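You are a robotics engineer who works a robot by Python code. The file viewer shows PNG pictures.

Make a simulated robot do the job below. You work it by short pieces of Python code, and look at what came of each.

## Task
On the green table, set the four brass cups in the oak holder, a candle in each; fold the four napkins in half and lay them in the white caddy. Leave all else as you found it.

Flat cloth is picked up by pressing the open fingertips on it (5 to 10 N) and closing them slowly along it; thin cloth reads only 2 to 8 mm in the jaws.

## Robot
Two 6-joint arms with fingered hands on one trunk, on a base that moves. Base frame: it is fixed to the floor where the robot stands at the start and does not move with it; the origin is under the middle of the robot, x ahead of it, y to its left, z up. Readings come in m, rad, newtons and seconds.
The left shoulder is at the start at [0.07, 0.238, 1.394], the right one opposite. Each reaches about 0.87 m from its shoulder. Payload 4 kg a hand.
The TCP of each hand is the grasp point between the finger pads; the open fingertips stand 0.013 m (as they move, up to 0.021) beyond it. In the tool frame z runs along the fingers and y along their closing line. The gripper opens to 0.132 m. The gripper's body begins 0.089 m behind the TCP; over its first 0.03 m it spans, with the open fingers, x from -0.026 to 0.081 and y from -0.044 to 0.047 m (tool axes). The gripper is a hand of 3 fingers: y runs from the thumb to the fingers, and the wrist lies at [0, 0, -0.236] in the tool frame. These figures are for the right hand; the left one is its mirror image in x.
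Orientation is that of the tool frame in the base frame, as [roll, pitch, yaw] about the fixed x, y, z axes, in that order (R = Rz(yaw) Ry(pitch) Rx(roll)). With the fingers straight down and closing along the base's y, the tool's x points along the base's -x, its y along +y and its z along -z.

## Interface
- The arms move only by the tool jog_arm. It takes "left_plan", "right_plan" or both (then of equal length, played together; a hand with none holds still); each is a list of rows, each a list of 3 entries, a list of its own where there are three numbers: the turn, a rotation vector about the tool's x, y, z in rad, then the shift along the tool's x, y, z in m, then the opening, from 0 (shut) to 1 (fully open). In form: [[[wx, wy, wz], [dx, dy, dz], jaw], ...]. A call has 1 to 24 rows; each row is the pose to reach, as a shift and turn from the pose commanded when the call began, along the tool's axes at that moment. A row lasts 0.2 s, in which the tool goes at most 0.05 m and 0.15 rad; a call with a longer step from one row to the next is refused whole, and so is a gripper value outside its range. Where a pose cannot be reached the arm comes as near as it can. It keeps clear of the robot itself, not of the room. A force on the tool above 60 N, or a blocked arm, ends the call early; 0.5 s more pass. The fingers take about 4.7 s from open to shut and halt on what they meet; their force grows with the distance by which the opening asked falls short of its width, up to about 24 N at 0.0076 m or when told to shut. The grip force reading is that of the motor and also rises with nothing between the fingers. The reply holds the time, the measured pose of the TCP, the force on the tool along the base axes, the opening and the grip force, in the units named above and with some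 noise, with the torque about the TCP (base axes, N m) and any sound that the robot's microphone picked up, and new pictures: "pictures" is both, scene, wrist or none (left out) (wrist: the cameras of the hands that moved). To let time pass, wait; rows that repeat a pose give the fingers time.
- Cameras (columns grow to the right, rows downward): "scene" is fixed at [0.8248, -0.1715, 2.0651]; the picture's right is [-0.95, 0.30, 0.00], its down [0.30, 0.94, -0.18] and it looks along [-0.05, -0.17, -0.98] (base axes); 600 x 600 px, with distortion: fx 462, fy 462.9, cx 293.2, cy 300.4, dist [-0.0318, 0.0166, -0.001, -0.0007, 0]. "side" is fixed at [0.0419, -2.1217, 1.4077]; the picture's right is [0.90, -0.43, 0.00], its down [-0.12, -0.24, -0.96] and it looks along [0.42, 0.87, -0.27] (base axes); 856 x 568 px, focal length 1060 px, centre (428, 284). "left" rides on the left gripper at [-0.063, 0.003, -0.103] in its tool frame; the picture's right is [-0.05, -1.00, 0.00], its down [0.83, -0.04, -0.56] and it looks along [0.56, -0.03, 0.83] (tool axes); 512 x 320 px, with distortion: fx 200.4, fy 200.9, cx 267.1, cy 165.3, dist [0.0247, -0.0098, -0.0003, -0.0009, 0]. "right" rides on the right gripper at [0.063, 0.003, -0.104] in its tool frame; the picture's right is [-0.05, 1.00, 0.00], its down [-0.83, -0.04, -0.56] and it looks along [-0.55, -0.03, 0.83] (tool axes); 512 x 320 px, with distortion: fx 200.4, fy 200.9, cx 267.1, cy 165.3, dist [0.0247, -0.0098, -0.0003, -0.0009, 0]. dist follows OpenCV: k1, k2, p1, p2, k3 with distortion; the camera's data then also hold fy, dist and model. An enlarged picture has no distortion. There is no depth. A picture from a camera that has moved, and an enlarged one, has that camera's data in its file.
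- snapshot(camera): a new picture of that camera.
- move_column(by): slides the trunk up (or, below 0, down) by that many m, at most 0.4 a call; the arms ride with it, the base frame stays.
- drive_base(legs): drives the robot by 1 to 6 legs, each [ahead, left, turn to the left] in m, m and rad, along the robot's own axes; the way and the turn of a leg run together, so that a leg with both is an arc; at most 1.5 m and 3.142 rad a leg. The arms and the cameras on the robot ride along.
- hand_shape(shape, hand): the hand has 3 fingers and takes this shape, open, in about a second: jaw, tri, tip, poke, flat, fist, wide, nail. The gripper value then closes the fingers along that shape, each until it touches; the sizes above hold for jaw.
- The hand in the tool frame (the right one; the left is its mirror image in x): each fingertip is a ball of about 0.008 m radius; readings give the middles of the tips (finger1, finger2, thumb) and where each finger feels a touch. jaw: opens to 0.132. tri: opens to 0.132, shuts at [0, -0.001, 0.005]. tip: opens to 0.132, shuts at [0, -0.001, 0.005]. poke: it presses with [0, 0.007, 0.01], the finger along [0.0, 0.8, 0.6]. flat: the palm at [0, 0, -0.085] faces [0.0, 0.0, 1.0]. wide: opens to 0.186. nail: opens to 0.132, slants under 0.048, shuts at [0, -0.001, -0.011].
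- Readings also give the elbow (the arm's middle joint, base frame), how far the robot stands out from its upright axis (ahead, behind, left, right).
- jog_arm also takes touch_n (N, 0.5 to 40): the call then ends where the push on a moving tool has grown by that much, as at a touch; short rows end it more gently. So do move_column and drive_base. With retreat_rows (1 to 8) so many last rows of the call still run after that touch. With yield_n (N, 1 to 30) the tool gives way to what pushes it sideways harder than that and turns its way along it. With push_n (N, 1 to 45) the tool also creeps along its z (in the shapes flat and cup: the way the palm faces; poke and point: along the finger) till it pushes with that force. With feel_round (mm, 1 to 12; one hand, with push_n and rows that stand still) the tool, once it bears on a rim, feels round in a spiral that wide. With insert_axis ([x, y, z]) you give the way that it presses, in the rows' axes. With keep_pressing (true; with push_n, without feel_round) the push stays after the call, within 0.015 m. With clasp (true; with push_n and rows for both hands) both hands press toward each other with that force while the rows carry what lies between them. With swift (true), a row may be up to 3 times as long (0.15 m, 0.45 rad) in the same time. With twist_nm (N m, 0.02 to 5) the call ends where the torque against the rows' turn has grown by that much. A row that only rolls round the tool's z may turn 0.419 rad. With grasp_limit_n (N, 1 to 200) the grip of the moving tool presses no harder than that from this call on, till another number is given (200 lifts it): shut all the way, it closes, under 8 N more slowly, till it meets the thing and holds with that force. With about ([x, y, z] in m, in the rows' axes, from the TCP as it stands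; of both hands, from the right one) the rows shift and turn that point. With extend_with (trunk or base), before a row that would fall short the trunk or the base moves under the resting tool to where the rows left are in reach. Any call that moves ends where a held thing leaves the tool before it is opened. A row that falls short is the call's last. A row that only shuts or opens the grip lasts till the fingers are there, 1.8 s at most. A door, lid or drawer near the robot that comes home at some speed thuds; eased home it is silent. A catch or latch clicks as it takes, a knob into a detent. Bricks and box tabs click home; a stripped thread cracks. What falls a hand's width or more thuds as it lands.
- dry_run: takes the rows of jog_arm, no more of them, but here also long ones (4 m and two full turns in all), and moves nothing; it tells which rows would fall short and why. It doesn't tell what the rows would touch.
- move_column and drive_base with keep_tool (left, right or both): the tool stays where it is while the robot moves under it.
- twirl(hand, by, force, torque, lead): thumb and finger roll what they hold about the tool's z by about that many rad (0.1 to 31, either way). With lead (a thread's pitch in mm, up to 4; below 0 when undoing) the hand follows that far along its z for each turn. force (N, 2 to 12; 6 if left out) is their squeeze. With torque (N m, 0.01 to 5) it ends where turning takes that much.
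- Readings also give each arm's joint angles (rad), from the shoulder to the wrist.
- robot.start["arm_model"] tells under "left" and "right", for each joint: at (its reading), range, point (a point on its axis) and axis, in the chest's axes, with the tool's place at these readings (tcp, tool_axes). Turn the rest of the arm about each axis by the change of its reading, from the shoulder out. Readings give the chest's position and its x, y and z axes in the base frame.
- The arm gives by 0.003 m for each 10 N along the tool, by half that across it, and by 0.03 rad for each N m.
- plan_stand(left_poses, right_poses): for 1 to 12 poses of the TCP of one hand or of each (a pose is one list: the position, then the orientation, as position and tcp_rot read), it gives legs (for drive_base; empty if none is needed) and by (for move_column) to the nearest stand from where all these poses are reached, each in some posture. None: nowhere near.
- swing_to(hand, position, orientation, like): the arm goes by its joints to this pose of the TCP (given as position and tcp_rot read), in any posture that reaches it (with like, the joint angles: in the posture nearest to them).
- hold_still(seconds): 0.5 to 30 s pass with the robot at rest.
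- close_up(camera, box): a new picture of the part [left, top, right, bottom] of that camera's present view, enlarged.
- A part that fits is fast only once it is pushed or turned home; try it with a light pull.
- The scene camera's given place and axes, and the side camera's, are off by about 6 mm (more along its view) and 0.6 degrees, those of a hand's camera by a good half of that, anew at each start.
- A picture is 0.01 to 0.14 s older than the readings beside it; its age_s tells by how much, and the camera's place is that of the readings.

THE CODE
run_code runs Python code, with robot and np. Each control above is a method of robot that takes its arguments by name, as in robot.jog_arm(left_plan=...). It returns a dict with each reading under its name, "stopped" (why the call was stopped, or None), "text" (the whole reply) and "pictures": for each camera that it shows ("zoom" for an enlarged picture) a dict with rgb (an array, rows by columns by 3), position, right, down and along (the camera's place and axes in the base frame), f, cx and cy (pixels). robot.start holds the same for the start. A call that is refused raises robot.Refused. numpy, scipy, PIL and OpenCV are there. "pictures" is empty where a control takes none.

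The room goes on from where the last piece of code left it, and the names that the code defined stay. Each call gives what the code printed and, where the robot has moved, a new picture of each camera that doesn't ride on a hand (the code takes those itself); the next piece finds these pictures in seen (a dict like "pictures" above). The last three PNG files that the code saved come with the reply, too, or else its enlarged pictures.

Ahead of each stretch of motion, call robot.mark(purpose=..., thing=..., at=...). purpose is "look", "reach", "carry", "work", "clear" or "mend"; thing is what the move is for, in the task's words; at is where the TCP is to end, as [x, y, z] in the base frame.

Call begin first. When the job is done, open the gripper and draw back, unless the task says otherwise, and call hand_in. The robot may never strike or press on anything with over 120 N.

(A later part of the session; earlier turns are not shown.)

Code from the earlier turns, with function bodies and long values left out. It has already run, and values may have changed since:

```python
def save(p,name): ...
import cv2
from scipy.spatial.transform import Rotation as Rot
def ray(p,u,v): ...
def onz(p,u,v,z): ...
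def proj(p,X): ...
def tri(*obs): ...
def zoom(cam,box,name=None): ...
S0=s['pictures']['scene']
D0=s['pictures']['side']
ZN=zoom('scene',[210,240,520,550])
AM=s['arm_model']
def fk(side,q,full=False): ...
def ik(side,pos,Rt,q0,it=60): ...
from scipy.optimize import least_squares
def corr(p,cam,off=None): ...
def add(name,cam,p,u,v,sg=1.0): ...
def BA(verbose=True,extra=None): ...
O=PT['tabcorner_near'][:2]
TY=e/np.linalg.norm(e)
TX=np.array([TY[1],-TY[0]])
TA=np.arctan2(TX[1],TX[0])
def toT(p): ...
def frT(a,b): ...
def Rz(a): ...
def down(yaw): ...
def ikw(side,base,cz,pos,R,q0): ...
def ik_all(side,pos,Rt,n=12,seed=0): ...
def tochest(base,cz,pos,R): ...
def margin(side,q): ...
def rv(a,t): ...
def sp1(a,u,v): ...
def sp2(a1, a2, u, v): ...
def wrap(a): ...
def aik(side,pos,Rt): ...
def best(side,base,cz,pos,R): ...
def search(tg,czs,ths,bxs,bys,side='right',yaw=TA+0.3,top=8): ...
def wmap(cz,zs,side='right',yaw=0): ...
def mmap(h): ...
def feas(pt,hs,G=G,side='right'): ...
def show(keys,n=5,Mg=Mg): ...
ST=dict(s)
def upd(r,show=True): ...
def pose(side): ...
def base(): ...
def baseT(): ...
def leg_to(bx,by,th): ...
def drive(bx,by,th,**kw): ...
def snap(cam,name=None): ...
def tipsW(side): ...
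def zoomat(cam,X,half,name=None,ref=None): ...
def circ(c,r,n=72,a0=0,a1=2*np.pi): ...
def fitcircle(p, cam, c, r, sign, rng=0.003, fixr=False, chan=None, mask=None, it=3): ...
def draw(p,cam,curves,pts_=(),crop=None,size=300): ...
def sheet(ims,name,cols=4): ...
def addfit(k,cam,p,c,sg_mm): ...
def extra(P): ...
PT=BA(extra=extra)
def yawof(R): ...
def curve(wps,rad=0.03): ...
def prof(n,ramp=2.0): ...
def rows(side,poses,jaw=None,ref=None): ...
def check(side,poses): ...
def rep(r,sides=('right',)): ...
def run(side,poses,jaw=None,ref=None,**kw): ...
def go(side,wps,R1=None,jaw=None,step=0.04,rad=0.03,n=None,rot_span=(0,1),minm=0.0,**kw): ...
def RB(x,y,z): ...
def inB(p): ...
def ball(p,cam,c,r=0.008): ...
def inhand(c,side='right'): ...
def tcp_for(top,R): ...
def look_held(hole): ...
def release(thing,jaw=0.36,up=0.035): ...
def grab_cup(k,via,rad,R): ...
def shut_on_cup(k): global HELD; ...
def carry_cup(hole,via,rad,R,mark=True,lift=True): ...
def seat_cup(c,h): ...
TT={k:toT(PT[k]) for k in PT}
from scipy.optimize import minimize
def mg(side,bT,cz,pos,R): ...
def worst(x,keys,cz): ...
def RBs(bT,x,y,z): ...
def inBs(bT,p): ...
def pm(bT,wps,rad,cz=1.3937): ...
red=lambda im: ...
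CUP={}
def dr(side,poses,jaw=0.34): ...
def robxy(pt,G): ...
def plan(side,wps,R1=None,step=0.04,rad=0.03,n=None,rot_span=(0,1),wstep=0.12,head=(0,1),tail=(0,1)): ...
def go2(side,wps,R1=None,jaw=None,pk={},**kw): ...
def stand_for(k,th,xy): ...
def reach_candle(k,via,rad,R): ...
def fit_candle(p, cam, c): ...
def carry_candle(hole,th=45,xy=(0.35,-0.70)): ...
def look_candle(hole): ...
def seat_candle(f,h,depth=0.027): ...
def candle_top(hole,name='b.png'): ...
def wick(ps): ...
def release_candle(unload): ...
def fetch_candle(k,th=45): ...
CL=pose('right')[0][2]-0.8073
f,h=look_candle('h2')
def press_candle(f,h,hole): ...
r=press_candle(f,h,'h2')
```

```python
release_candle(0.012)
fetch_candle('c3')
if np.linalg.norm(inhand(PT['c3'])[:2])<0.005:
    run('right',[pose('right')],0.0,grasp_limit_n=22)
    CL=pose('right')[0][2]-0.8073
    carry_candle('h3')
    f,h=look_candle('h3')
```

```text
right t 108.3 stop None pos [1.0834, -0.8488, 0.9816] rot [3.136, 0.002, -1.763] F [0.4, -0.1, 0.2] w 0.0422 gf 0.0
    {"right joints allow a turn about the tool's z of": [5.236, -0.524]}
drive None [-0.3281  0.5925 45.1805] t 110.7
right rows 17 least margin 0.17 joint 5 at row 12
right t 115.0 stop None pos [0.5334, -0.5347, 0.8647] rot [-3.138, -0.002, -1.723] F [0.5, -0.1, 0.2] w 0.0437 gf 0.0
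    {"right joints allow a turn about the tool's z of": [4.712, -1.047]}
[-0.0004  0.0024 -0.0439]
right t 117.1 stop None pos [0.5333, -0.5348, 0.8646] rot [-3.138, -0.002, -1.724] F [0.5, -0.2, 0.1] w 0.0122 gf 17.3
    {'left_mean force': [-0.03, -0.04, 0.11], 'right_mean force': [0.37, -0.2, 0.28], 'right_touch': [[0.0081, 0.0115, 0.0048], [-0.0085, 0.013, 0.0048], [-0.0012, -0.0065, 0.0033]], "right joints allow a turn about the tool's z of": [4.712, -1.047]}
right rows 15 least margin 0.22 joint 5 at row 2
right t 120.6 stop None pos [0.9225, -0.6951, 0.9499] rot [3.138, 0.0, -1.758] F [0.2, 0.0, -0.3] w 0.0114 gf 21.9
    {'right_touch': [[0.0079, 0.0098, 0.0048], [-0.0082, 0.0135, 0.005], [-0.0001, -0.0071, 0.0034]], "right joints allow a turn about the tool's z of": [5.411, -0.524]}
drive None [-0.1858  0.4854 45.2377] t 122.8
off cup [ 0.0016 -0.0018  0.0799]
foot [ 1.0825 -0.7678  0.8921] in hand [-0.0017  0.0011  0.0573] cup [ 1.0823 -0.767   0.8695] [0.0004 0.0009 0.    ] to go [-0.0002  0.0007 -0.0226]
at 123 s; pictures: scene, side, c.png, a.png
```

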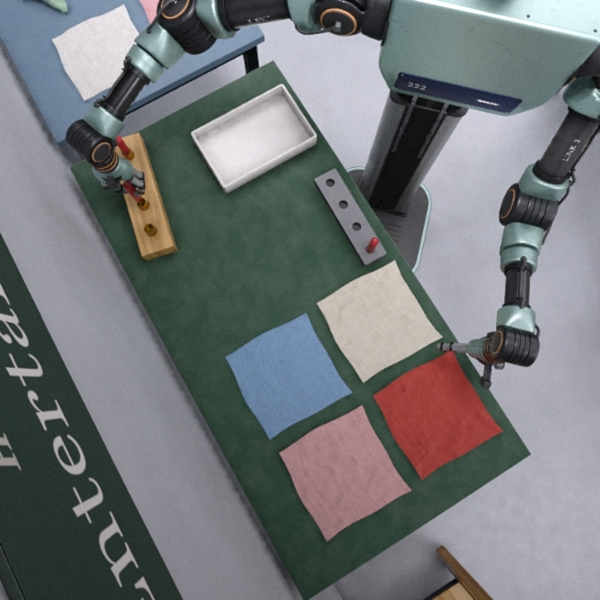

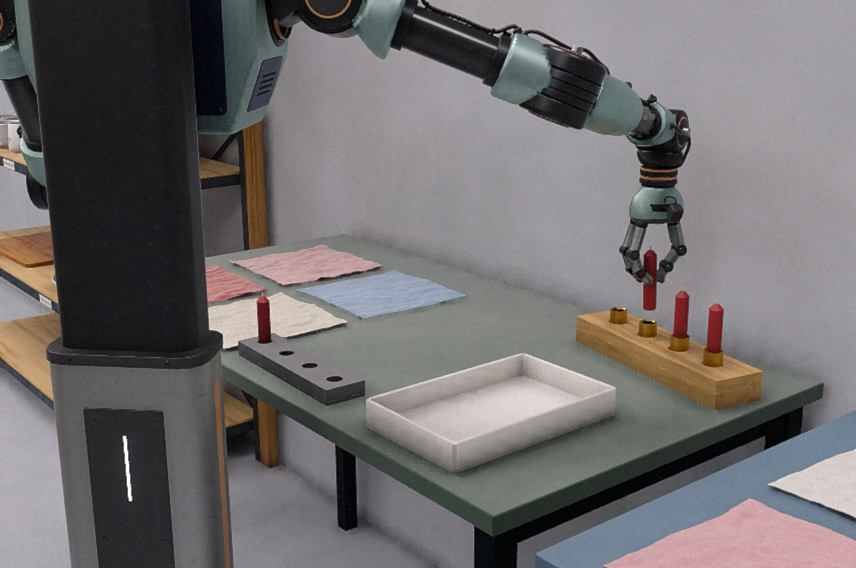

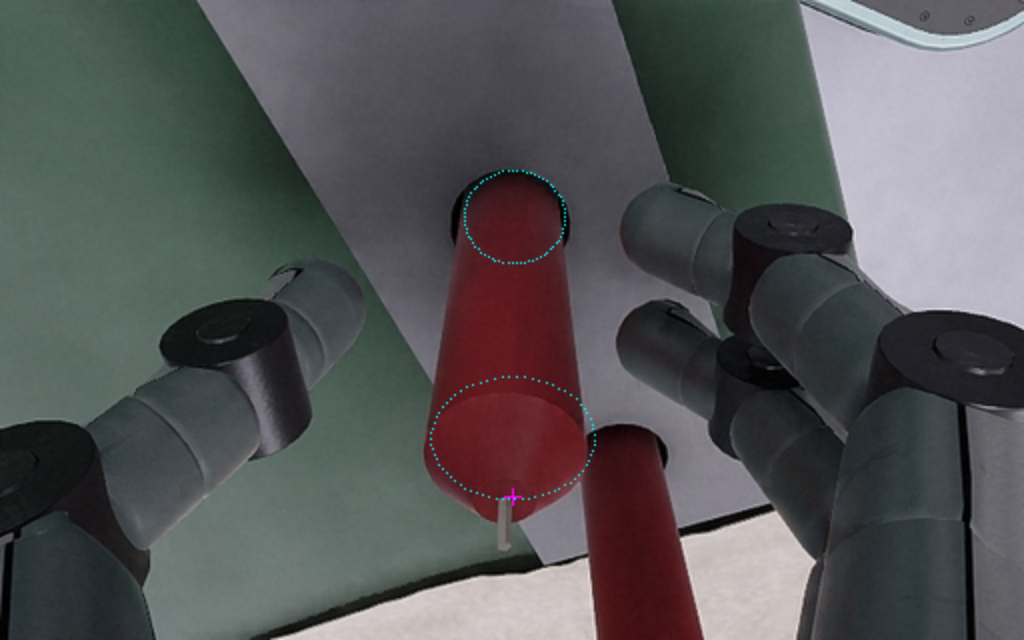

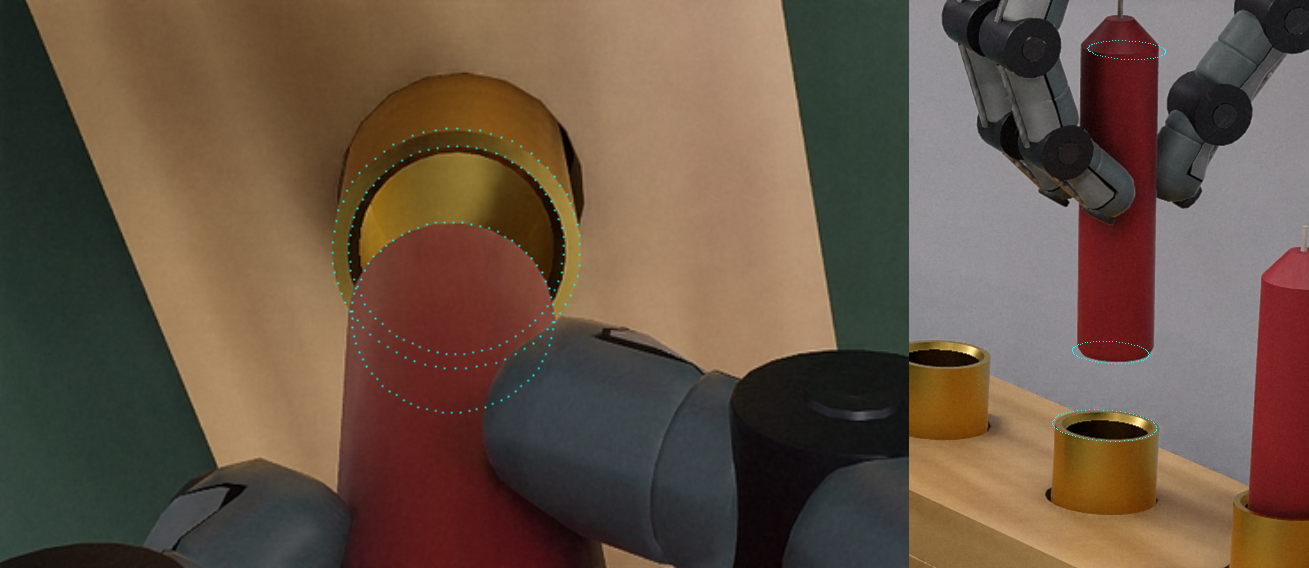

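```python
def press_candle(f,h,hole,lean=0.0):
    robot.mark(purpose='work',thing='candle',at=[*map(float,CUP[hole][:2]),0.902])
    p0,Rc=pose('right');d=h-f-0.0004*np.array([0.9,-0.43,0]);dz=d[2];d[2]=0
    zs=np.r_[-0.004,-0.009,-0.014,np.linspace(dz+0.005,dz-0.0395,14)];axs=np.cross([0,0,1.],-Rc[:,1]);ps=[]
    for i,z in enumerate(zs):
        t=min(1,(i+1)/3);Q=Rot.from_rotvec(axs*lean*t).as_matrix();ps.append((f+d*t+[0,0,z]+Q@(p0-f),Q@Rc))
    check('right',ps)
    r=run('right',ps,0.0,touch_n=22,grasp_limit_n=24);print('foot below the rim by',0.8695-(pose('right')[0][2]-CL),'commanded lower by',pose('right')[0][2]-ps[-1][0][2])
    candle_top(hole);return r
r=press_candle(f,h,'h3',0.03)
```

```text
right rows 17 least margin 0.29 joint 3 at row 16
right t 126.7 stop None pos [1.0854, -0.7689, 0.8983] rot [3.117, 0.0, -1.761] F [0.0, -2.1, 19.1] w 0.0129 gf 24.1
    {'right_touch': [[0.008, 0.0107, 0.004], [-0.0089, 0.0129, 0.0048], [-0.0005, -0.0062, 0.0042]], "right joints allow a turn about the tool's z of": [5.585, -0.349]}
foot below the rim by 0.02850000000000008 commanded lower by 0.011023478595050595
at 127 s; pictures: scene, side, b.png
```

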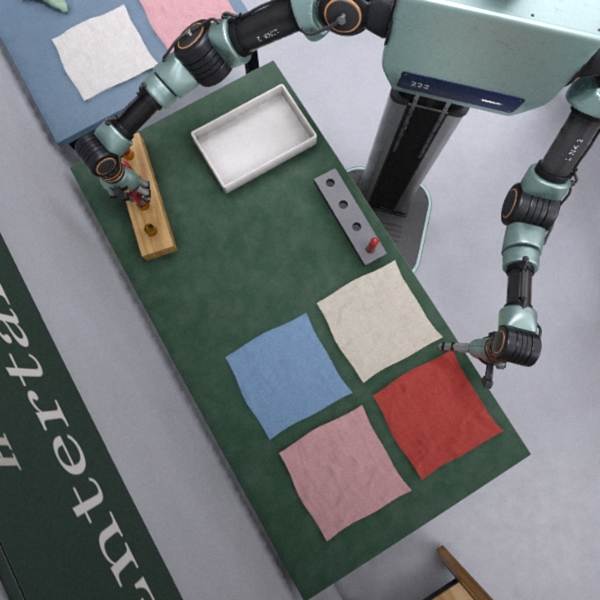

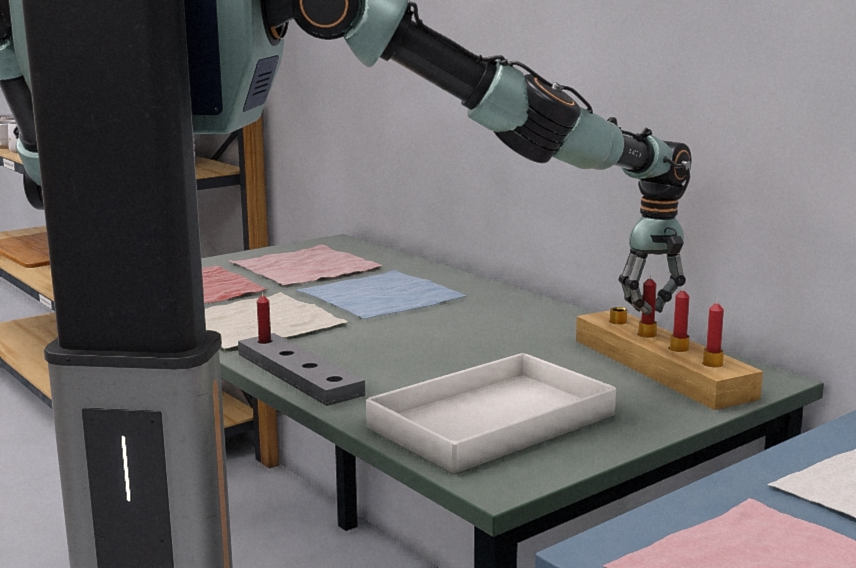

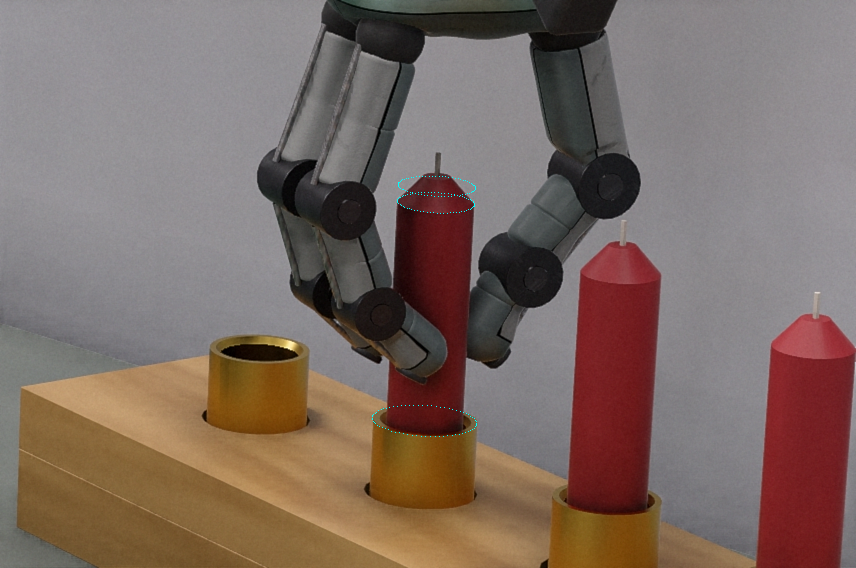

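```python
release_candle(0.012)
fetch_candle('c4')
if np.linalg.norm(inhand(PT['c4'])[:2])<0.005:
    run('right',[pose('right')],0.0,grasp_limit_n=22)
    CL=pose('right')[0][2]-0.8073
    carry_candle('h4')
    f,h=look_candle('h4')
```

```text
right t 130.0 stop None pos [1.0837, -0.7691, 0.982] rot [3.11, 0.0, -1.763] F [0.3, 0.0, 0.0] w 0.0437 gf 0.1
    {"right joints allow a turn about the tool's z of": [5.411, -0.524]}
drive None [-0.3164  0.6599 44.6648] t 132.3
right rows 17 least margin 0.12 joint 5 at row 11
right t 136.7 stop None pos [0.5191, -0.4602, 0.8649] rot [3.142, 0.0, -1.728] F [0.3, 0.0, 0.1] w 0.0452 gf 0.1
    {"right joints allow a turn about the tool's z of": [4.887, -1.047]}
[ 0.0002  0.0026 -0.0437]
right t 139.2 stop None pos [0.5191, -0.4602, 0.8647] rot [3.142, 0.0, -1.728] F [0.3, 0.0, 0.1] w 0.0148 gf 15.7
    {'left_mean force': [-0.06, 0.03, 0.11], 'right_mean force': [0.25, -0.01, 0.15], 'right_touch': [[0.0072, 0.0082, 0.005], [-0.0081, 0.0102, 0.0048], [-0.0006, -0.0096, 0.0032]], "right joints allow a turn about the tool's z of": [4.887, -1.047]}
right rows 15 least margin 0.19 joint 5 at row 3
right t 143.2 stop None pos [0.9167, -0.6329, 0.9511] rot [3.142, 0.002, -1.766] F [0.4, -0.2, -0.2] w 0.0144 gf 15.4
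    {'right_touch': [[0.0072, 0.009, 0.0048], [-0.0083, 0.0094, 0.0048], [-0.001, -0.0097, 0.0032]], "right joints allow a turn about the tool's z of": [5.411, -0.524]}
drive None [-0.1716  0.5718 45.0659] t 145.3
off cup [-0.0004  0.0046  0.082 ]
foot [ 1.0806 -0.6836  0.8941] in hand [-0.0009 -0.0007  0.0574] cup [ 1.0806 -0.6884  0.8695] [0.0004 0.0006 0.    ] to go [-0.     -0.0049 -0.0246]
at 145 s; pictures: scene, side, c.png, a.png
```

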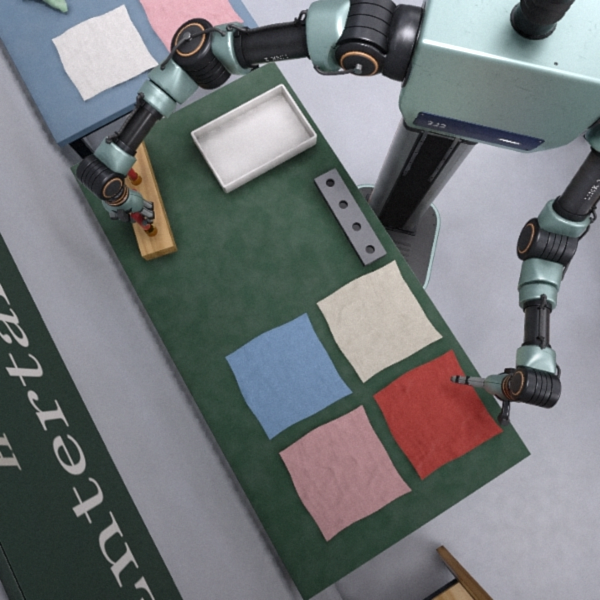

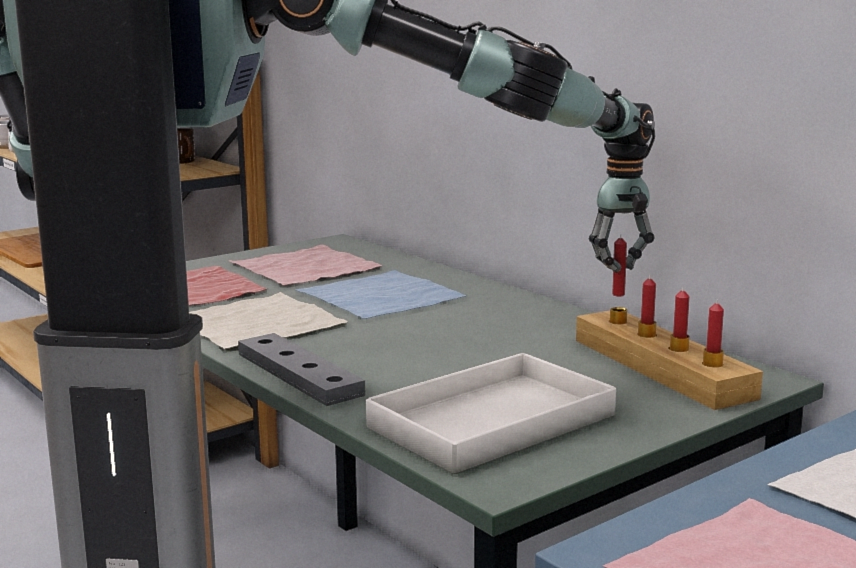

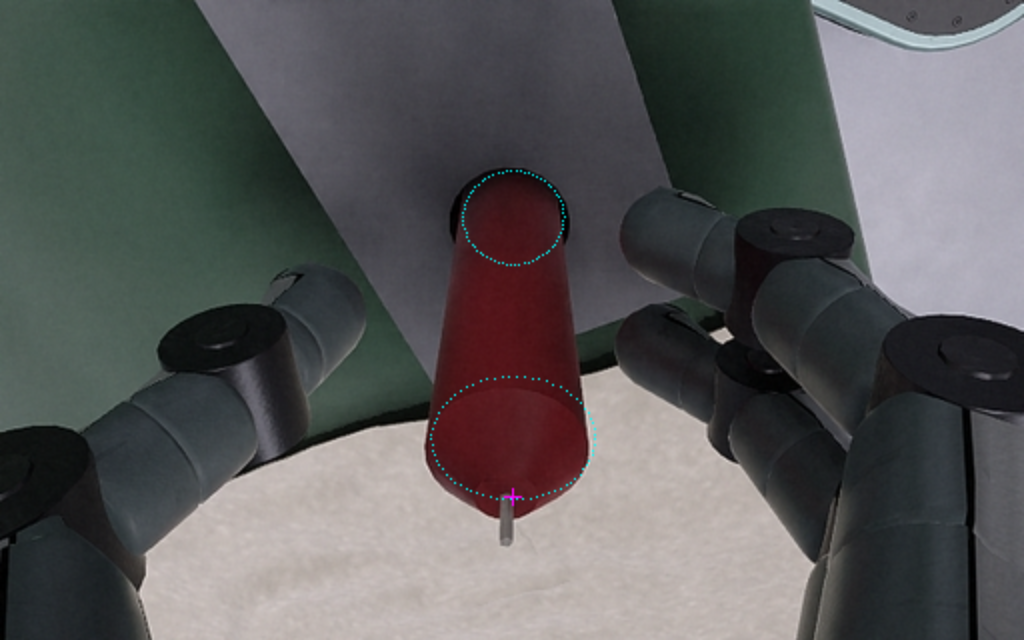

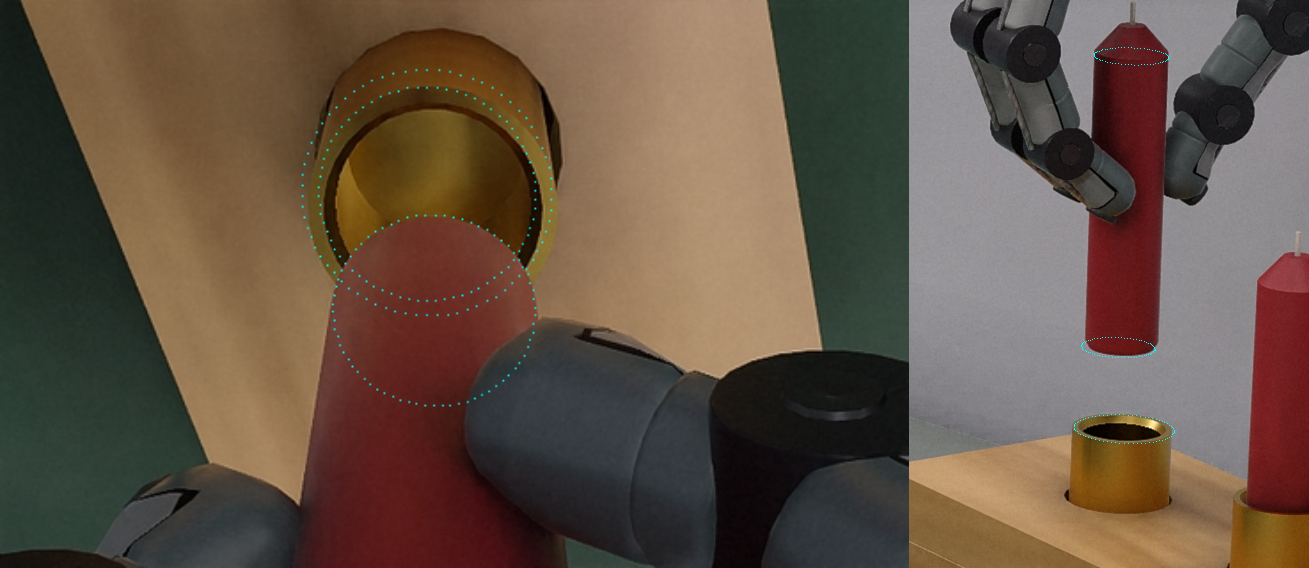

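```python
R=pose('right')[1];CUP['h4']=h-0.002*R[:,0]+0.0006*R[:,1];CUP['h4'][2]=0.8695
f,h=look_candle('h4')
```

```text
foot [ 1.0806 -0.6836  0.8941] in hand [-0.0009 -0.0007  0.0574] cup [ 1.0803 -0.6866  0.8695] [-0.     -0.0003  0.    ] to go [-0.0003 -0.0031 -0.0246]
at 145 s; pictures: a.png
```

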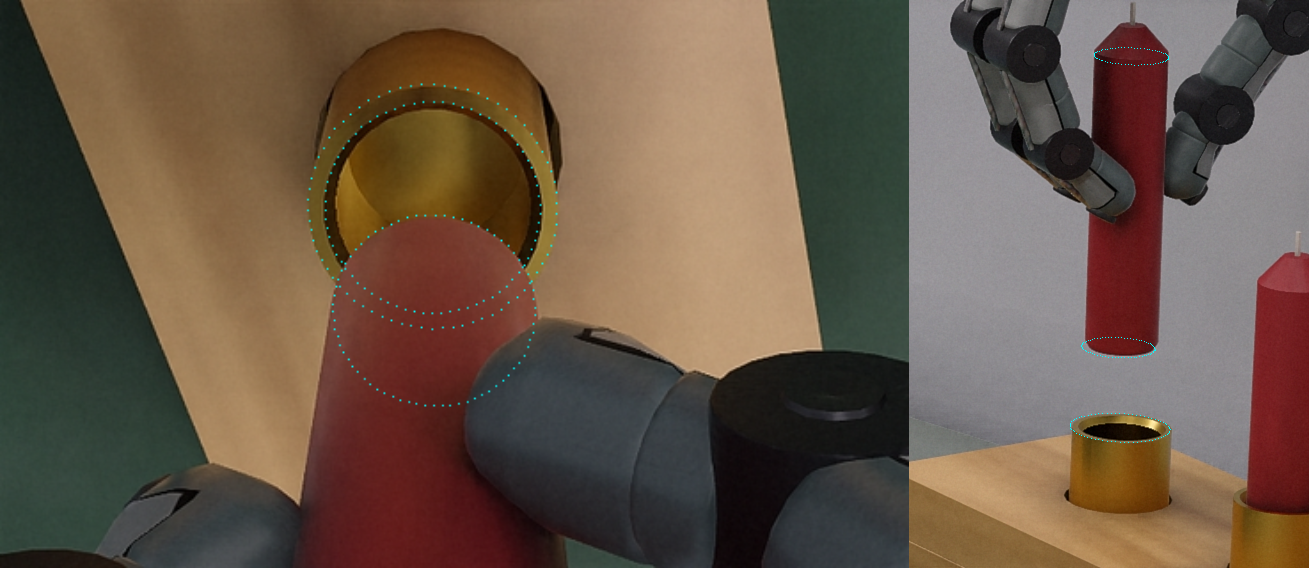

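```python
r=press_candle(f,h,'h4',0.0)
dep=0.8695-(pose('right')[0][2]-CL)
if dep>0.027 and r['right_wrist_force'][2]>14:
    release_candle(0.012)
ps=zoomat('side',(CUP['h2']+CUP['h3'])/2+[0,0,0.03],75)
save(draw(ps,'side',[circ(CUP[k]+[0,0,0.0663],0.011) for k in CUP]),'a.png')
```

```text
right rows 17 least margin 0.34 joint 3 at row 16
right t 149.1 stop None pos [1.0797, -0.6868, 0.8981] rot [-3.135, 0.002, -1.756] F [0.5, -1.5, 17.8] w 0.016 gf 23.8
    {'right_touch': [[0.008, 0.0078, 0.0037], [-0.0075, 0.0093, 0.0039], [-0.0007, -0.0104, 0.0037]], "right joints allow a turn about the tool's z of": [5.411, -0.349]}
foot below the rim by 0.028800000000000048 commanded lower by 0.010699999999999932
right t 152.6 stop None pos [1.0798, -0.6874, 0.9819] rot [-3.142, 0.002, -1.756] F [0.6, -0.1, 0.0] w 0.0433 gf 0.1
    {"right joints allow a turn about the tool's z of": [5.236, -0.524]}
at 153 s; pictures: scene, side, b.png, a.png
```

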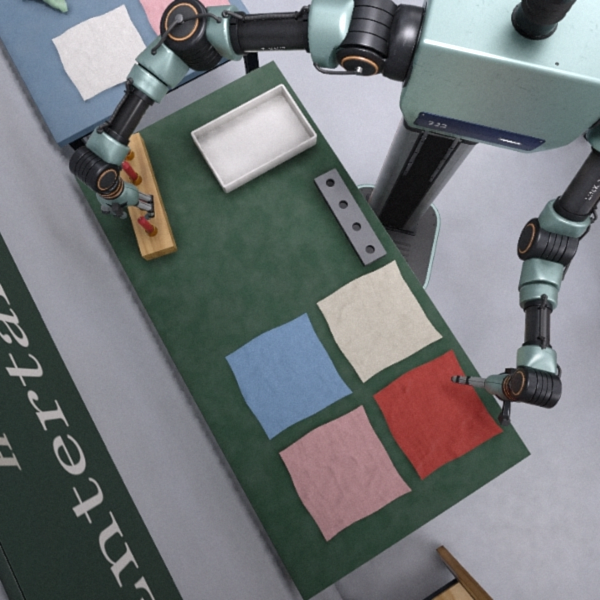

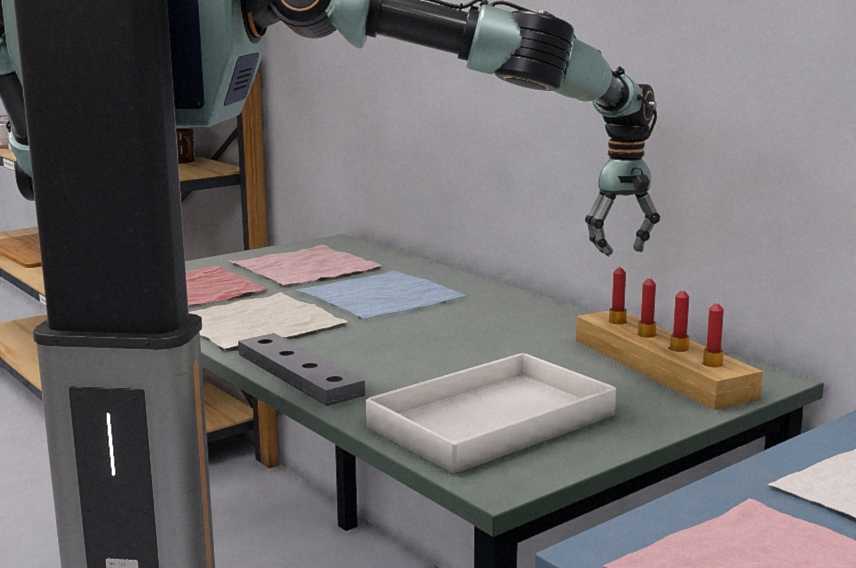

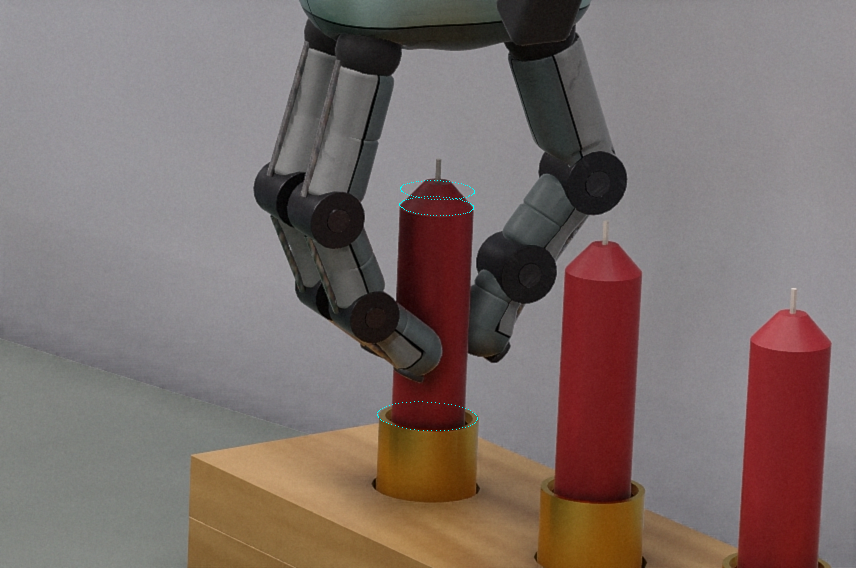

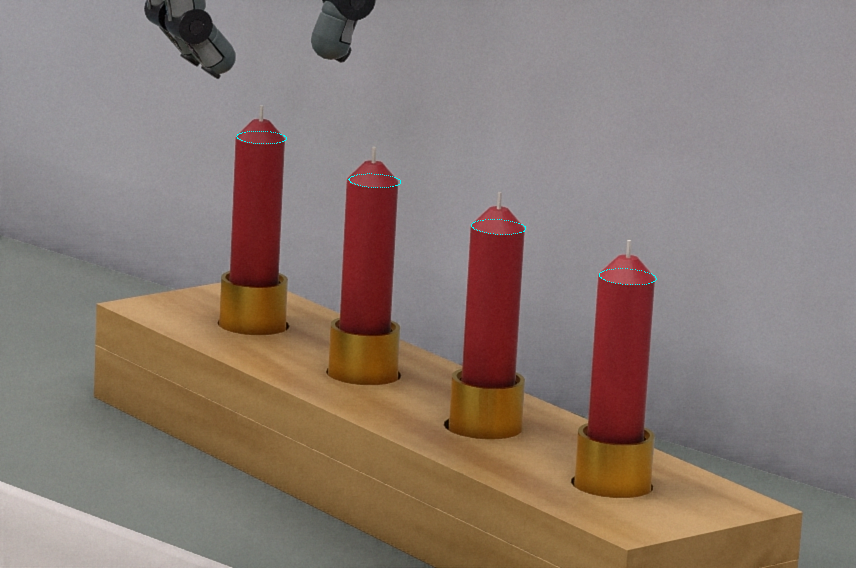

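```python
CZ=ST['chest position'][2]
Rb=down(base()[2])
for h in (0.58,0.52,0.46,0.42):
    print('h',h)
    for y in (-0.07,-0.10,-0.13,-0.16,-0.19):
        o=[]
        for x in (0.46,0.50,0.54,0.58,0.62,0.66):
            X=RB(x,y,CZ-h);q,m=best('right',base(),CZ,X,Rb)
            if q is None or m[0]<0: o.append('%.2f:  --          '%x);continue
            t=dr('right',[(RB(0.45,-0.5,0.93),Rb),(RB(x,-0.25,CZ-h),Rb),(X,Rb)])
            o.append('%.2f:'%x+('ok  ' if 'every' in t else 'body' if 'body' in t else 'lim ')+'%5.2f%6.2f'%(q[0],q[1]))
        print(y,' | '.join(o))
```

```text
h 0.58
-0.07 0.46:body 0.18 -0.39 | 0.50:body 0.33 -0.35 | 0.54:body 0.51 -0.31 | 0.58:  --           | 0.62:  --           | 0.66:  --          
-0.1 0.46:body 0.16 -0.33 | 0.50:body 0.31 -0.29 | 0.54:body 0.48 -0.26 | 0.58:ok   0.72 -0.23 | 0.62:  --           | 0.66:  --          
-0.13 0.46:body 0.15 -0.26 | 0.50:body 0.29 -0.23 | 0.54:ok   0.46 -0.21 | 0.58:ok   0.67 -0.18 | 0.62:  --           | 0.66:  --          
-0.16 0.46:body 0.15 -0.19 | 0.50:body 0.28 -0.17 | 0.54:ok   0.44 -0.15 | 0.58:ok   0.64 -0.13 | 0.62:  --           | 0.66:  --          
-0.19 0.46:ok   0.14 -0.12 | 0.50:ok   0.28 -0.11 | 0.54:ok   0.43 -0.09 | 0.58:ok   0.62 -0.08 | 0.62:  --           | 0.66:  --          
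h 0.52
-0.07 0.46:  --           | 0.50:body 0.30 -0.40 | 0.54:body 0.46 -0.35 | 0.58:body 0.64 -0.31 | 0.62:  --           | 0.66:  --          
-0.1 0.46:body 0.15 -0.39 | 0.50:body 0.29 -0.34 | 0.54:body 0.44 -0.29 | 0.58:body 0.61 -0.26 | 0.62:ok   0.88 -0.22 | 0.66:  --          
-0.13 0.46:body 0.14 -0.31 | 0.50:body 0.28 -0.27 | 0.54:body 0.42 -0.23 | 0.58:ok   0.58 -0.21 | 0.62:ok   0.82 -0.18 | 0.66:  --          
-0.16 0.46:body 0.14 -0.23 | 0.50:body 0.27 -0.20 | 0.54:ok   0.41 -0.17 | 0.58:ok   0.57 -0.15 | 0.62:ok   0.78 -0.13 | 0.66:  --          
-0.19 0.46:ok   0.14 -0.14 | 0.50:ok   0.27 -0.12 | 0.54:ok   0.40 -0.11 | 0.58:ok   0.56 -0.09 | 0.62:ok   0.76 -0.08 | 0.66:  --          
h 0.46
-0.07 0.46:  --           | 0.50:  --           | 0.54:body 0.46 -0.39 | 0.58:body 0.61 -0.34 | 0.62:ok   0.82 -0.29 | 0.66:  --          
-0.1 0.46:  --           | 0.50:body 0.30 -0.38 | 0.54:body 0.44 -0.33 | 0.58:body 0.59 -0.28 | 0.62:ok   0.78 -0.25 | 0.66:  --          
-0.13 0.46:body 0.17 -0.36 | 0.50:body 0.30 -0.31 | 0.54:body 0.43 -0.26 | 0.58:ok   0.58 -0.23 | 0.62:ok   0.75 -0.20 | 0.66:  --          
-0.16 0.46:body 0.17 -0.26 | 0.50:body 0.30 -0.22 | 0.54:ok   0.42 -0.19 | 0.58:ok   0.57 -0.17 | 0.62:ok   0.73 -0.14 | 0.66:ok   1.02 -0.12
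-0.19 0.46:ok   0.17 -0.16 | 0.50:ok   0.29 -0.14 | 0.54:ok   0.42 -0.12 | 0.58:ok   0.56 -0.10 | 0.62:ok   0.72 -0.09 | 0.66:ok   0.98 -0.08
h 0.42
-0.07 0.46:  --           | 0.50:  --           | 0.54:  --           | 0.58:body 0.63 -0.36 | 0.62:body 0.80 -0.31 | 0.66:  --          
-0.1 0.46:  --           | 0.50:  --           | 0.54:body 0.47 -0.35 | 0.58:body 0.61 -0.30 | 0.62:ok   0.77 -0.26 | 0.66:ok   1.04 -0.23
-0.13 0.46:lim  0.20 -0.39 | 0.50:body 0.33 -0.33 | 0.54:body 0.46 -0.28 | 0.58:ok   0.60 -0.24 | 0.62:ok   0.75 -0.21 | 0.66:ok   0.98 -0.18
-0.16 0.46:  --           | 0.50:body 0.33 -0.24 | 0.54:ok   0.45 -0.21 | 0.58:ok   0.59 -0.18 | 0.62:ok   0.74 -0.15 | 0.66:ok   0.95 -0.13
-0.19 0.46:  --           | 0.50:ok   0.33 -0.15 | 0.54:ok   0.45 -0.13 | 0.58:ok   0.58 -0.11 | 0.62:ok   0.73 -0.09 | 0.66:ok   0.93 -0.08
at 153 s; pictures: scene, side
```

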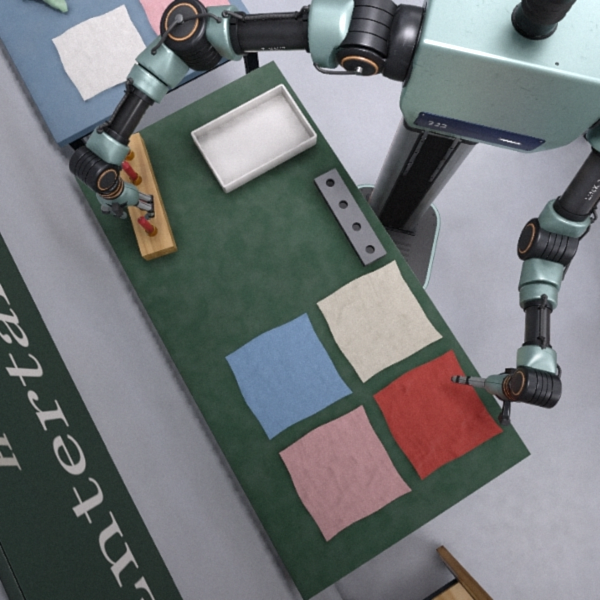

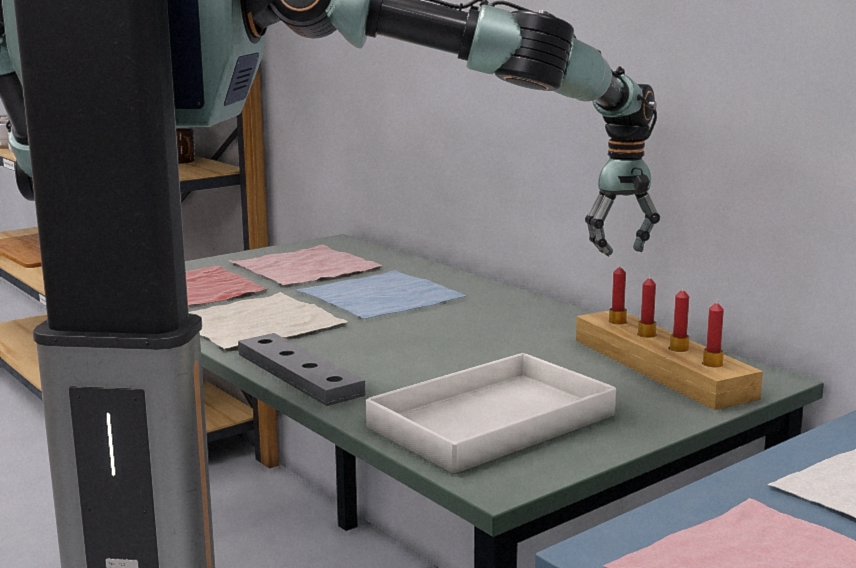

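```python
def q1lim(q0): return -np.interp(q0,[-0.5,0,0.3,0.45,0.6,0.8,1.1],[0.08,0.13,0.16,0.215,0.245,0.295,0.35])
def mg2(side,b,cz,pos,R):
    so=[q for q in aik(side,*tochest(b,cz,pos,R)) if q[5]<0 and q[3]>0 and q[1]<1.5]
    if not so:
        p,Rc=tochest(b,cz,pos,R);d=np.linalg.norm(p-0.236*Rc[:,2]-np.array(AM[side]['point'][1]));return -0.3-3*abs(d-0.6),None
    q=so[0];rg=np.array(AM[side]['range']);mm=np.minimum(q-rg[:,0],rg[:,1]-q);mm[2]=9;mm[3]=min(mm[3],(q[3]-0.35)*0.5);mm[1]=1.5*(q[1]-q1lim(q[0]))
    return mm.min(),q
def handR(side,phi,a,b=0,c=0):
    # phi: world heading of the way of laying (thumb -> fingers); a: wrist leans outward; b: wrist leans ahead; c: turn about the upright
    sg=1 if side=='left' else -1
    return Rz(phi)@Rot.from_euler('x',-sg*a).as_matrix()@Rot.from_euler('y',b).as_matrix()@Rz(c)@down(-np.pi/2)
def pair(mid,phi,sep,L,Rr):
    e=np.array([-np.sin(phi),np.cos(phi),0]);return {'left':(np.array(mid)+e*sep/2,handR('left',phi,*L)),'right':(np.array(mid)-e*sep/2,handR('right',phi,*Rr))}
print(handR('left',0,0.2).round(2),handR('right',0,0.2).round(2))
PHI=TA-np.pi/2;SEP=0.17
laypath=[(0.29,0.925),(0.225,0.895),(0.172,0.825),(0.172,0.89)]
def evalx(x,det=False):
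    b=np.r_[frT(x[0],x[1]),TA+x[2]];ms=[]
    for ty,z in laypath:
        P=pair(np.r_[frT(0.185,ty),z],PHI,SEP,(x[4],x[5]),(x[6],x[7]))
        for sd in P: ms.append(mg2(sd,b,x[3],*P[sd]))
    return ms if det else np.array([m[0] for m in ms])
def cost(x,bxmax): 
    m=evalx(x);return x[4]**2+x[6]**2+1.5*(x[5]**2+x[7]**2)+300*np.sum(np.maximum(0,0.05-m)**2)+1000*max(0,x[0]-bxmax)**2+100*max(0,0.3-x[4]-x[6])**2
for bxmax in (-0.17,-0.145):
  for x0 in ([-0.17,0.62,-0.9,1.35,0.4,-0.1,0.4,0.1],[-0.17,0.7,-1.0,1.3,0.3,-0.2,0.5,0.0],[-0.17,0.68,-1.1,1.3,0.1,-0.2,0.6,0.0]):
    o=minimize(cost,x0,args=(bxmax,),method='BFGS',options=dict(eps=1e-4,maxiter=80))
    print(bxmax,round(o.fun,3),o.x[:2],np.degrees(o.x[2]).round(1),o.x[3].round(3),np.degrees(o.x[4:]).round(0),evalx(o.x).round(2))
```

```text
[[-0.    1.    0.  ]
 [ 0.98  0.   -0.2 ]
 [-0.2  -0.   -0.98]] [[-0.    1.    0.  ]
 [ 0.98  0.    0.2 ]
 [ 0.2   0.   -0.98]]
-0.17 1211.295 [0.4624 0.6877] -35.1 1.421 [ 18. -18.  32.  19.] [-0.43 -0.45 -0.61  0.01 -0.84 -0.52 -0.75 -0.15]
-0.17 1896.234 [0.5578 0.7876] 38.3 1.055 [-27. -39.  -2. -22.] [-0.43 -0.63 -0.6  -0.7  -0.76 -0.77 -0.75 -0.78]
-0.17 1618.493 [0.5129 0.7258] 24.2 1.041 [-55. -39.   9.  -5.] [-0.42 -0.49 -0.59 -0.55 -0.75 -0.61 -0.73 -0.62]
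-0.145 1244.012 [0.4696 0.6844] -35.2 1.426 [ 18. -18.  32.  19.] [-0.43 -0.38 -0.62  0.08 -0.84 -0.54 -0.75 -0.43]
-0.145 1878.382 [0.5718 0.7733] 38.4 1.064 [-23. -36.  -5. -19.] [-0.42 -0.64 -0.6  -0.71 -0.75 -0.78 -0.74 -0.78]
-0.145 1631.816 [0.53   0.6405] 27.1 1.068 [-45.  -9.   3.  -2.] [-0.52 -0.43 -0.68 -0.48 -0.83 -0.53 -0.82 -0.53]
at 153 s; pictures: none, as the robot has not moved
```

```python
def mg2(side,b,cz,pos,R):
    p,Rc=tochest(b,cz,pos,R);S=np.array(AM[side]['point'][1]);W=p-0.236*Rc[:,2]-S;d=np.linalg.norm(W);ex=0
    if d>0.63: ex=(d-0.63)*6;p=p-W*(1-0.63/d)
    so=[q for q in aik(side,p,Rc) if q[5]<0 and q[3]>0 and q[1]<1.5]
    if not so: return -1.5,None
    q=so[0];rg=np.array(AM[side]['range']);mm=np.minimum(q-rg[:,0],rg[:,1]-q);mm[2]=9;mm[3]=min(mm[3],(q[3]-0.35)*0.5);mm[1]=1.5*(q[1]-q1lim(q[0]))
    return mm.min()-ex,q
x0=np.array([-0.17,0.62,-0.9,1.35,0.4,-0.1,0.4,0.1])
for m in evalx(x0,True): print(round(m[0],2),None if m[1] is None else m[1].round(2))
def res_(x):
    m=evalx(x);return np.r_[x[4],x[6],1.2*x[5],1.2*x[7],20*np.maximum(0,0.05-m),10*max(0,0.3-x[4]-x[6])]
for bxmax in (-0.17,-0.145):
  for x0 in ([-0.18,0.62,-0.9,1.35,0.4,-0.1,0.4,0.1],[-0.18,0.7,-1.0,1.3,0.3,-0.2,0.5,0.0]):
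    o=least_squares(res_,x0,bounds=([-0.4,0.4,-1.5,1.15,-.3,-.6,-.3,-.6],[bxmax,0.9,0,1.49,.9,.6,.9,.6]),diff_step=1e-4,max_nfev=60)
    print(bxmax,round(o.cost,3),o.x[:2],np.degrees(o.x[2]).round(1),o.x[3].round(3),np.degrees(o.x[4:]).round(0),evalx(o.x).round(2))
```

```text
-4.55 [-1.32 -3.11  0.    1.3  -2.57 -0.77 -1.09]
-0.91 [-0.1  -0.72  0.    1.93 -0.33 -1.66  0.47]
-4.45 [-1.55 -3.05  0.    0.86 -2.65 -0.93 -0.89]
-0.41 [ 0.09 -0.41  0.    1.74 -0.03 -1.66  0.65]
-4.66 [-1.79 -3.01  0.    0.53 -2.7  -1.   -0.79]
-0.1 [ 0.21 -0.22  0.    1.42  0.16 -1.46  0.67]
-4.49 [-1.7  -3.01  0.    0.52 -2.71 -1.08 -0.75]
-0.15 [ 0.22 -0.25  0.    1.61  0.12 -1.65  0.71]
-0.17 8686.217 [-0.1733  0.4908] -16.5 1.222 [ -4. -20.  26.  19.] [-3.16 -0.53 -3.19 -0.06 -3.35  0.17 -3.23  0.04]
-0.17 3402.092 [-0.1749  0.4065] -2.8 1.156 [-17. -27.  25.  20.] [-1.5  -1.5  -1.5  -0.38 -1.5  -1.5  -1.5  -1.5 ]
-0.145 3393.861 [-0.1517  0.4271] -3.3 1.154 [-16. -19.   7.  31.] [-1.5  -0.26 -1.5  -1.5  -1.5  -1.5  -1.5  -1.5 ]
-0.145 3390.684 [-0.1455  0.4137] -5.1 1.155 [-10. -12.  27.   9.] [-1.5  -1.5  -1.5  -1.5  -1.5  -0.32 -1.5  -1.5 ]
at 153 s; pictures: none, as the robot has not moved
```

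```python
def mg2(side,b,cz,pos,R):
    p,Rc=tochest(b,cz,pos,R);S=np.array(AM[side]['point'][1]);W=p-0.236*Rc[:,2]-S;d=np.linalg.norm(W);ex=0
    if d>0.63: ex=(d-0.63)*6;p=p-W*(1-0.63/d)
    so=[q for q in aik(side,p,Rc) if q[5]<0 and q[3]>0 and abs(q[1])<1.5]
    if not so: return -1.5,None
    q=so[0];rg=np.array(AM[side]['range']);mm=np.minimum(q-rg[:,0],rg[:,1]-q);mm[2]=9;mm[3]=min(mm[3],(q[3]-0.35)*0.5);mm[1]=1.5*(q[1]-q1lim(q[0]))
    return mm.min()-ex,q
for bxmax in (-0.17,-0.145):
  for x0 in ([-0.18,0.62,-0.9,1.35,0.4,-0.1,0.4,0.1],[-0.18,0.7,-1.0,1.3,0.3,-0.2,0.5,0.0]):
    o=least_squares(res_,x0,bounds=([-0.4,0.4,-1.5,1.15,-.3,-.6,-.3,-.6],[bxmax,0.9,0,1.49,.9,.6,.9,.6]),diff_step=1e-4,max_nfev=60)
    print(bxmax,round(o.cost,3),o.x[:2],np.degrees(o.x[2]).round(1),o.x[3].round(3),np.degrees(o.x[4:]).round(0),evalx(o.x).round(2))
```

```text
-0.17 0.37 [-0.1744  0.7252] -53.3 1.263 [  4. -22.  33.  21.] [0.05 0.05 0.05 0.18 0.05 0.3  0.1  0.25]
-0.17 0.347 [-0.1702  0.751 ] -55.0 1.243 [  3. -23.  33.  16.] [0.05 0.05 0.06 0.19 0.05 0.32 0.11 0.27]
-0.145 0.371 [-0.1629  0.721 ] -53.3 1.268 [  7. -21.  33.  21.] [0.05 0.04 0.05 0.18 0.05 0.34 0.1  0.24]
-0.145 0.337 [-0.159   0.7555] -56.2 1.248 [  4. -23.  33.  16.] [0.05 0.05 0.07 0.19 0.05 0.3  0.12 0.28]
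at 153 s; pictures: none, as the robot has not moved
```

```python
def topview(p,cam,box,z,res=0.001):
    # picture of the plane z in table axes: up = +tx, left = +ty
    tx=np.arange(box[1],box[0],-res);ty=np.arange(box[3],box[2],-res)
    X=O+tx[:,None,None]*TX+ty[None,:,None]*TY;X=np.concatenate([X,np.full(X.shape[:2]+(1,),z)],2)
    uv=proj(corr(p,cam),X.reshape(-1,3)).reshape(len(tx),len(ty),2).astype(np.float32)
    return cv2.remap(p['rgb'],uv[...,0],uv[...,1],cv2.INTER_CUBIC),tx,ty
def napkin(p,c,z=0.805,half=0.16):
    im,tx,ty=topview(p,'scene',[c[0]-half,c[0]+half,c[1]-half,c[1]+half],z)
    lab=cv2.cvtColor(cv2.GaussianBlur(im,(0,0),1),cv2.COLOR_RGB2LAB).astype(float);n=len(tx)//2
    ref=np.median(lab[n-40:n+40,n-40:n+40].reshape(-1,3),0);gr=cv2.cvtColor(np.uint8([[[50,78,62]]]),cv2.COLOR_RGB2LAB).astype(float)[0,0]
    m=(np.linalg.norm(lab-ref,axis=2)<0.5*np.linalg.norm(ref-gr)).astype(np.uint8)
    _,L=cv2.connectedComponents(m);m=(L==L[n,n]).astype(np.uint8)
    cn=max(cv2.findContours(m,cv2.RETR_EXTERNAL,cv2.CHAIN_APPROX_NONE)[0],key=len)[:,0];Pp=np.c_[tx[cn[:,1]],ty[cn[:,0]]]
    def f(x):
        q=np.abs((Pp-x[:2])@Rz(x[2])[:2,:2]);return np.maximum(q[:,0]-x[3]/2,q[:,1]-x[4]/2)*1000
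    o=least_squares(f,[*c,0,0.25,0.25],loss='soft_l1',f_scale=3,x_scale=0.01).x
    cor=o[:2]+np.array([[1,1],[1,-1],[-1,-1],[-1,1]])*o[3:]/2@Rz(o[2])[:2,:2].T
    im=im.copy();cv2.polylines(im,[np.int32(np.c_[(ty[0]-cor[:,1])*1000,(tx[0]-cor[:,0])*1000])],True,(255,255,0),1)
    return o,im
NP={};ims=[]
for k in ('pink','blue','red','cream'):
    c=np.mean([TT[k+'_'+e] for e in('nl','nr','fl','fr')],0);NP[k],im=napkin(ZN,c);print(k,c,NP[k],[round(PT[k+'_'+e][2],4) for e in('nl','nr','fl','fr')]);ims.append(im[:320,:320])
sheet(ims,'a.png',2)
SC=snap('scene');ZC=zoomat('scene',np.r_[frT(0.185,0.21),0.83],75,ref=SC)
im,tx,ty=topview(ZC,'scene',[0.0,0.37,0.08,0.34],0.8446,0.0005);save(im,'b.png')
# legs: the near left one in the side picture, base outline
for uv in ((92,305),(113,312),(110,560),(133,560)): 
    o,d=ray(corr(D0,'side'),*uv);t=((frT(0,1.32)-o[:2])@TY)/(d[:2]@TY);print(uv,toT(o+t*d),(o+t*d)[2])
for uv in ((440,549),(488,598)): print('shelf',[toT(onz(corr(S0,'scene'),*uv,z)) for z in (0,0.3,0.6)])
print(tri((corr(S0,'scene'),441,549),(corr(D0,'side'),140,506)))
```

```text
pink [0.4462 1.1368] [ 0.4498  1.1341 -0.0336  0.2486  0.249 ] [np.float64(0.8093), np.float64(0.807), np.float64(0.8078), np.float64(0.8081)]
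blue [0.4447 0.847 ] [ 0.4493  0.8432 -0.0359  0.2487  0.2485] [np.float64(0.8033), np.float64(0.8051), np.float64(0.8051), np.float64(0.8049)]
red [0.1553 1.1377] [ 0.1593  1.1344 -0.0342  0.2485  0.2491] [np.float64(0.8077), np.float64(0.8055), np.float64(0.8043), np.float64(0.807)]
cream [0.1545 0.8473] [ 0.159   0.8437 -0.0354  0.2488  0.249 ] [np.float64(0.8072), np.float64(0.8079), np.float64(0.8088), np.float64(0.8092)]
(92, 305) [0.0188 1.32  ] 0.7490915700377292
(113, 312) [0.0638 1.32  ] 0.7244069229289616
(110, 560) [0.004 1.32 ] 0.13709572918912216
(133, 560) [0.0582 1.32  ] 0.11717988814000369
shelf [array([0.2698, 1.7721]), array([0.2946, 1.6422]), array([0.3194, 1.5124])]
shelf [array([0.2041, 2.0317]), array([0.2385, 1.8642]), array([0.2729, 1.6966])]
(array([0.4546, 0.6604, 0.0048]), [0.0007975035762072397, 0.0007975035762072855])
at 153 s; pictures: a.png, b.png
```

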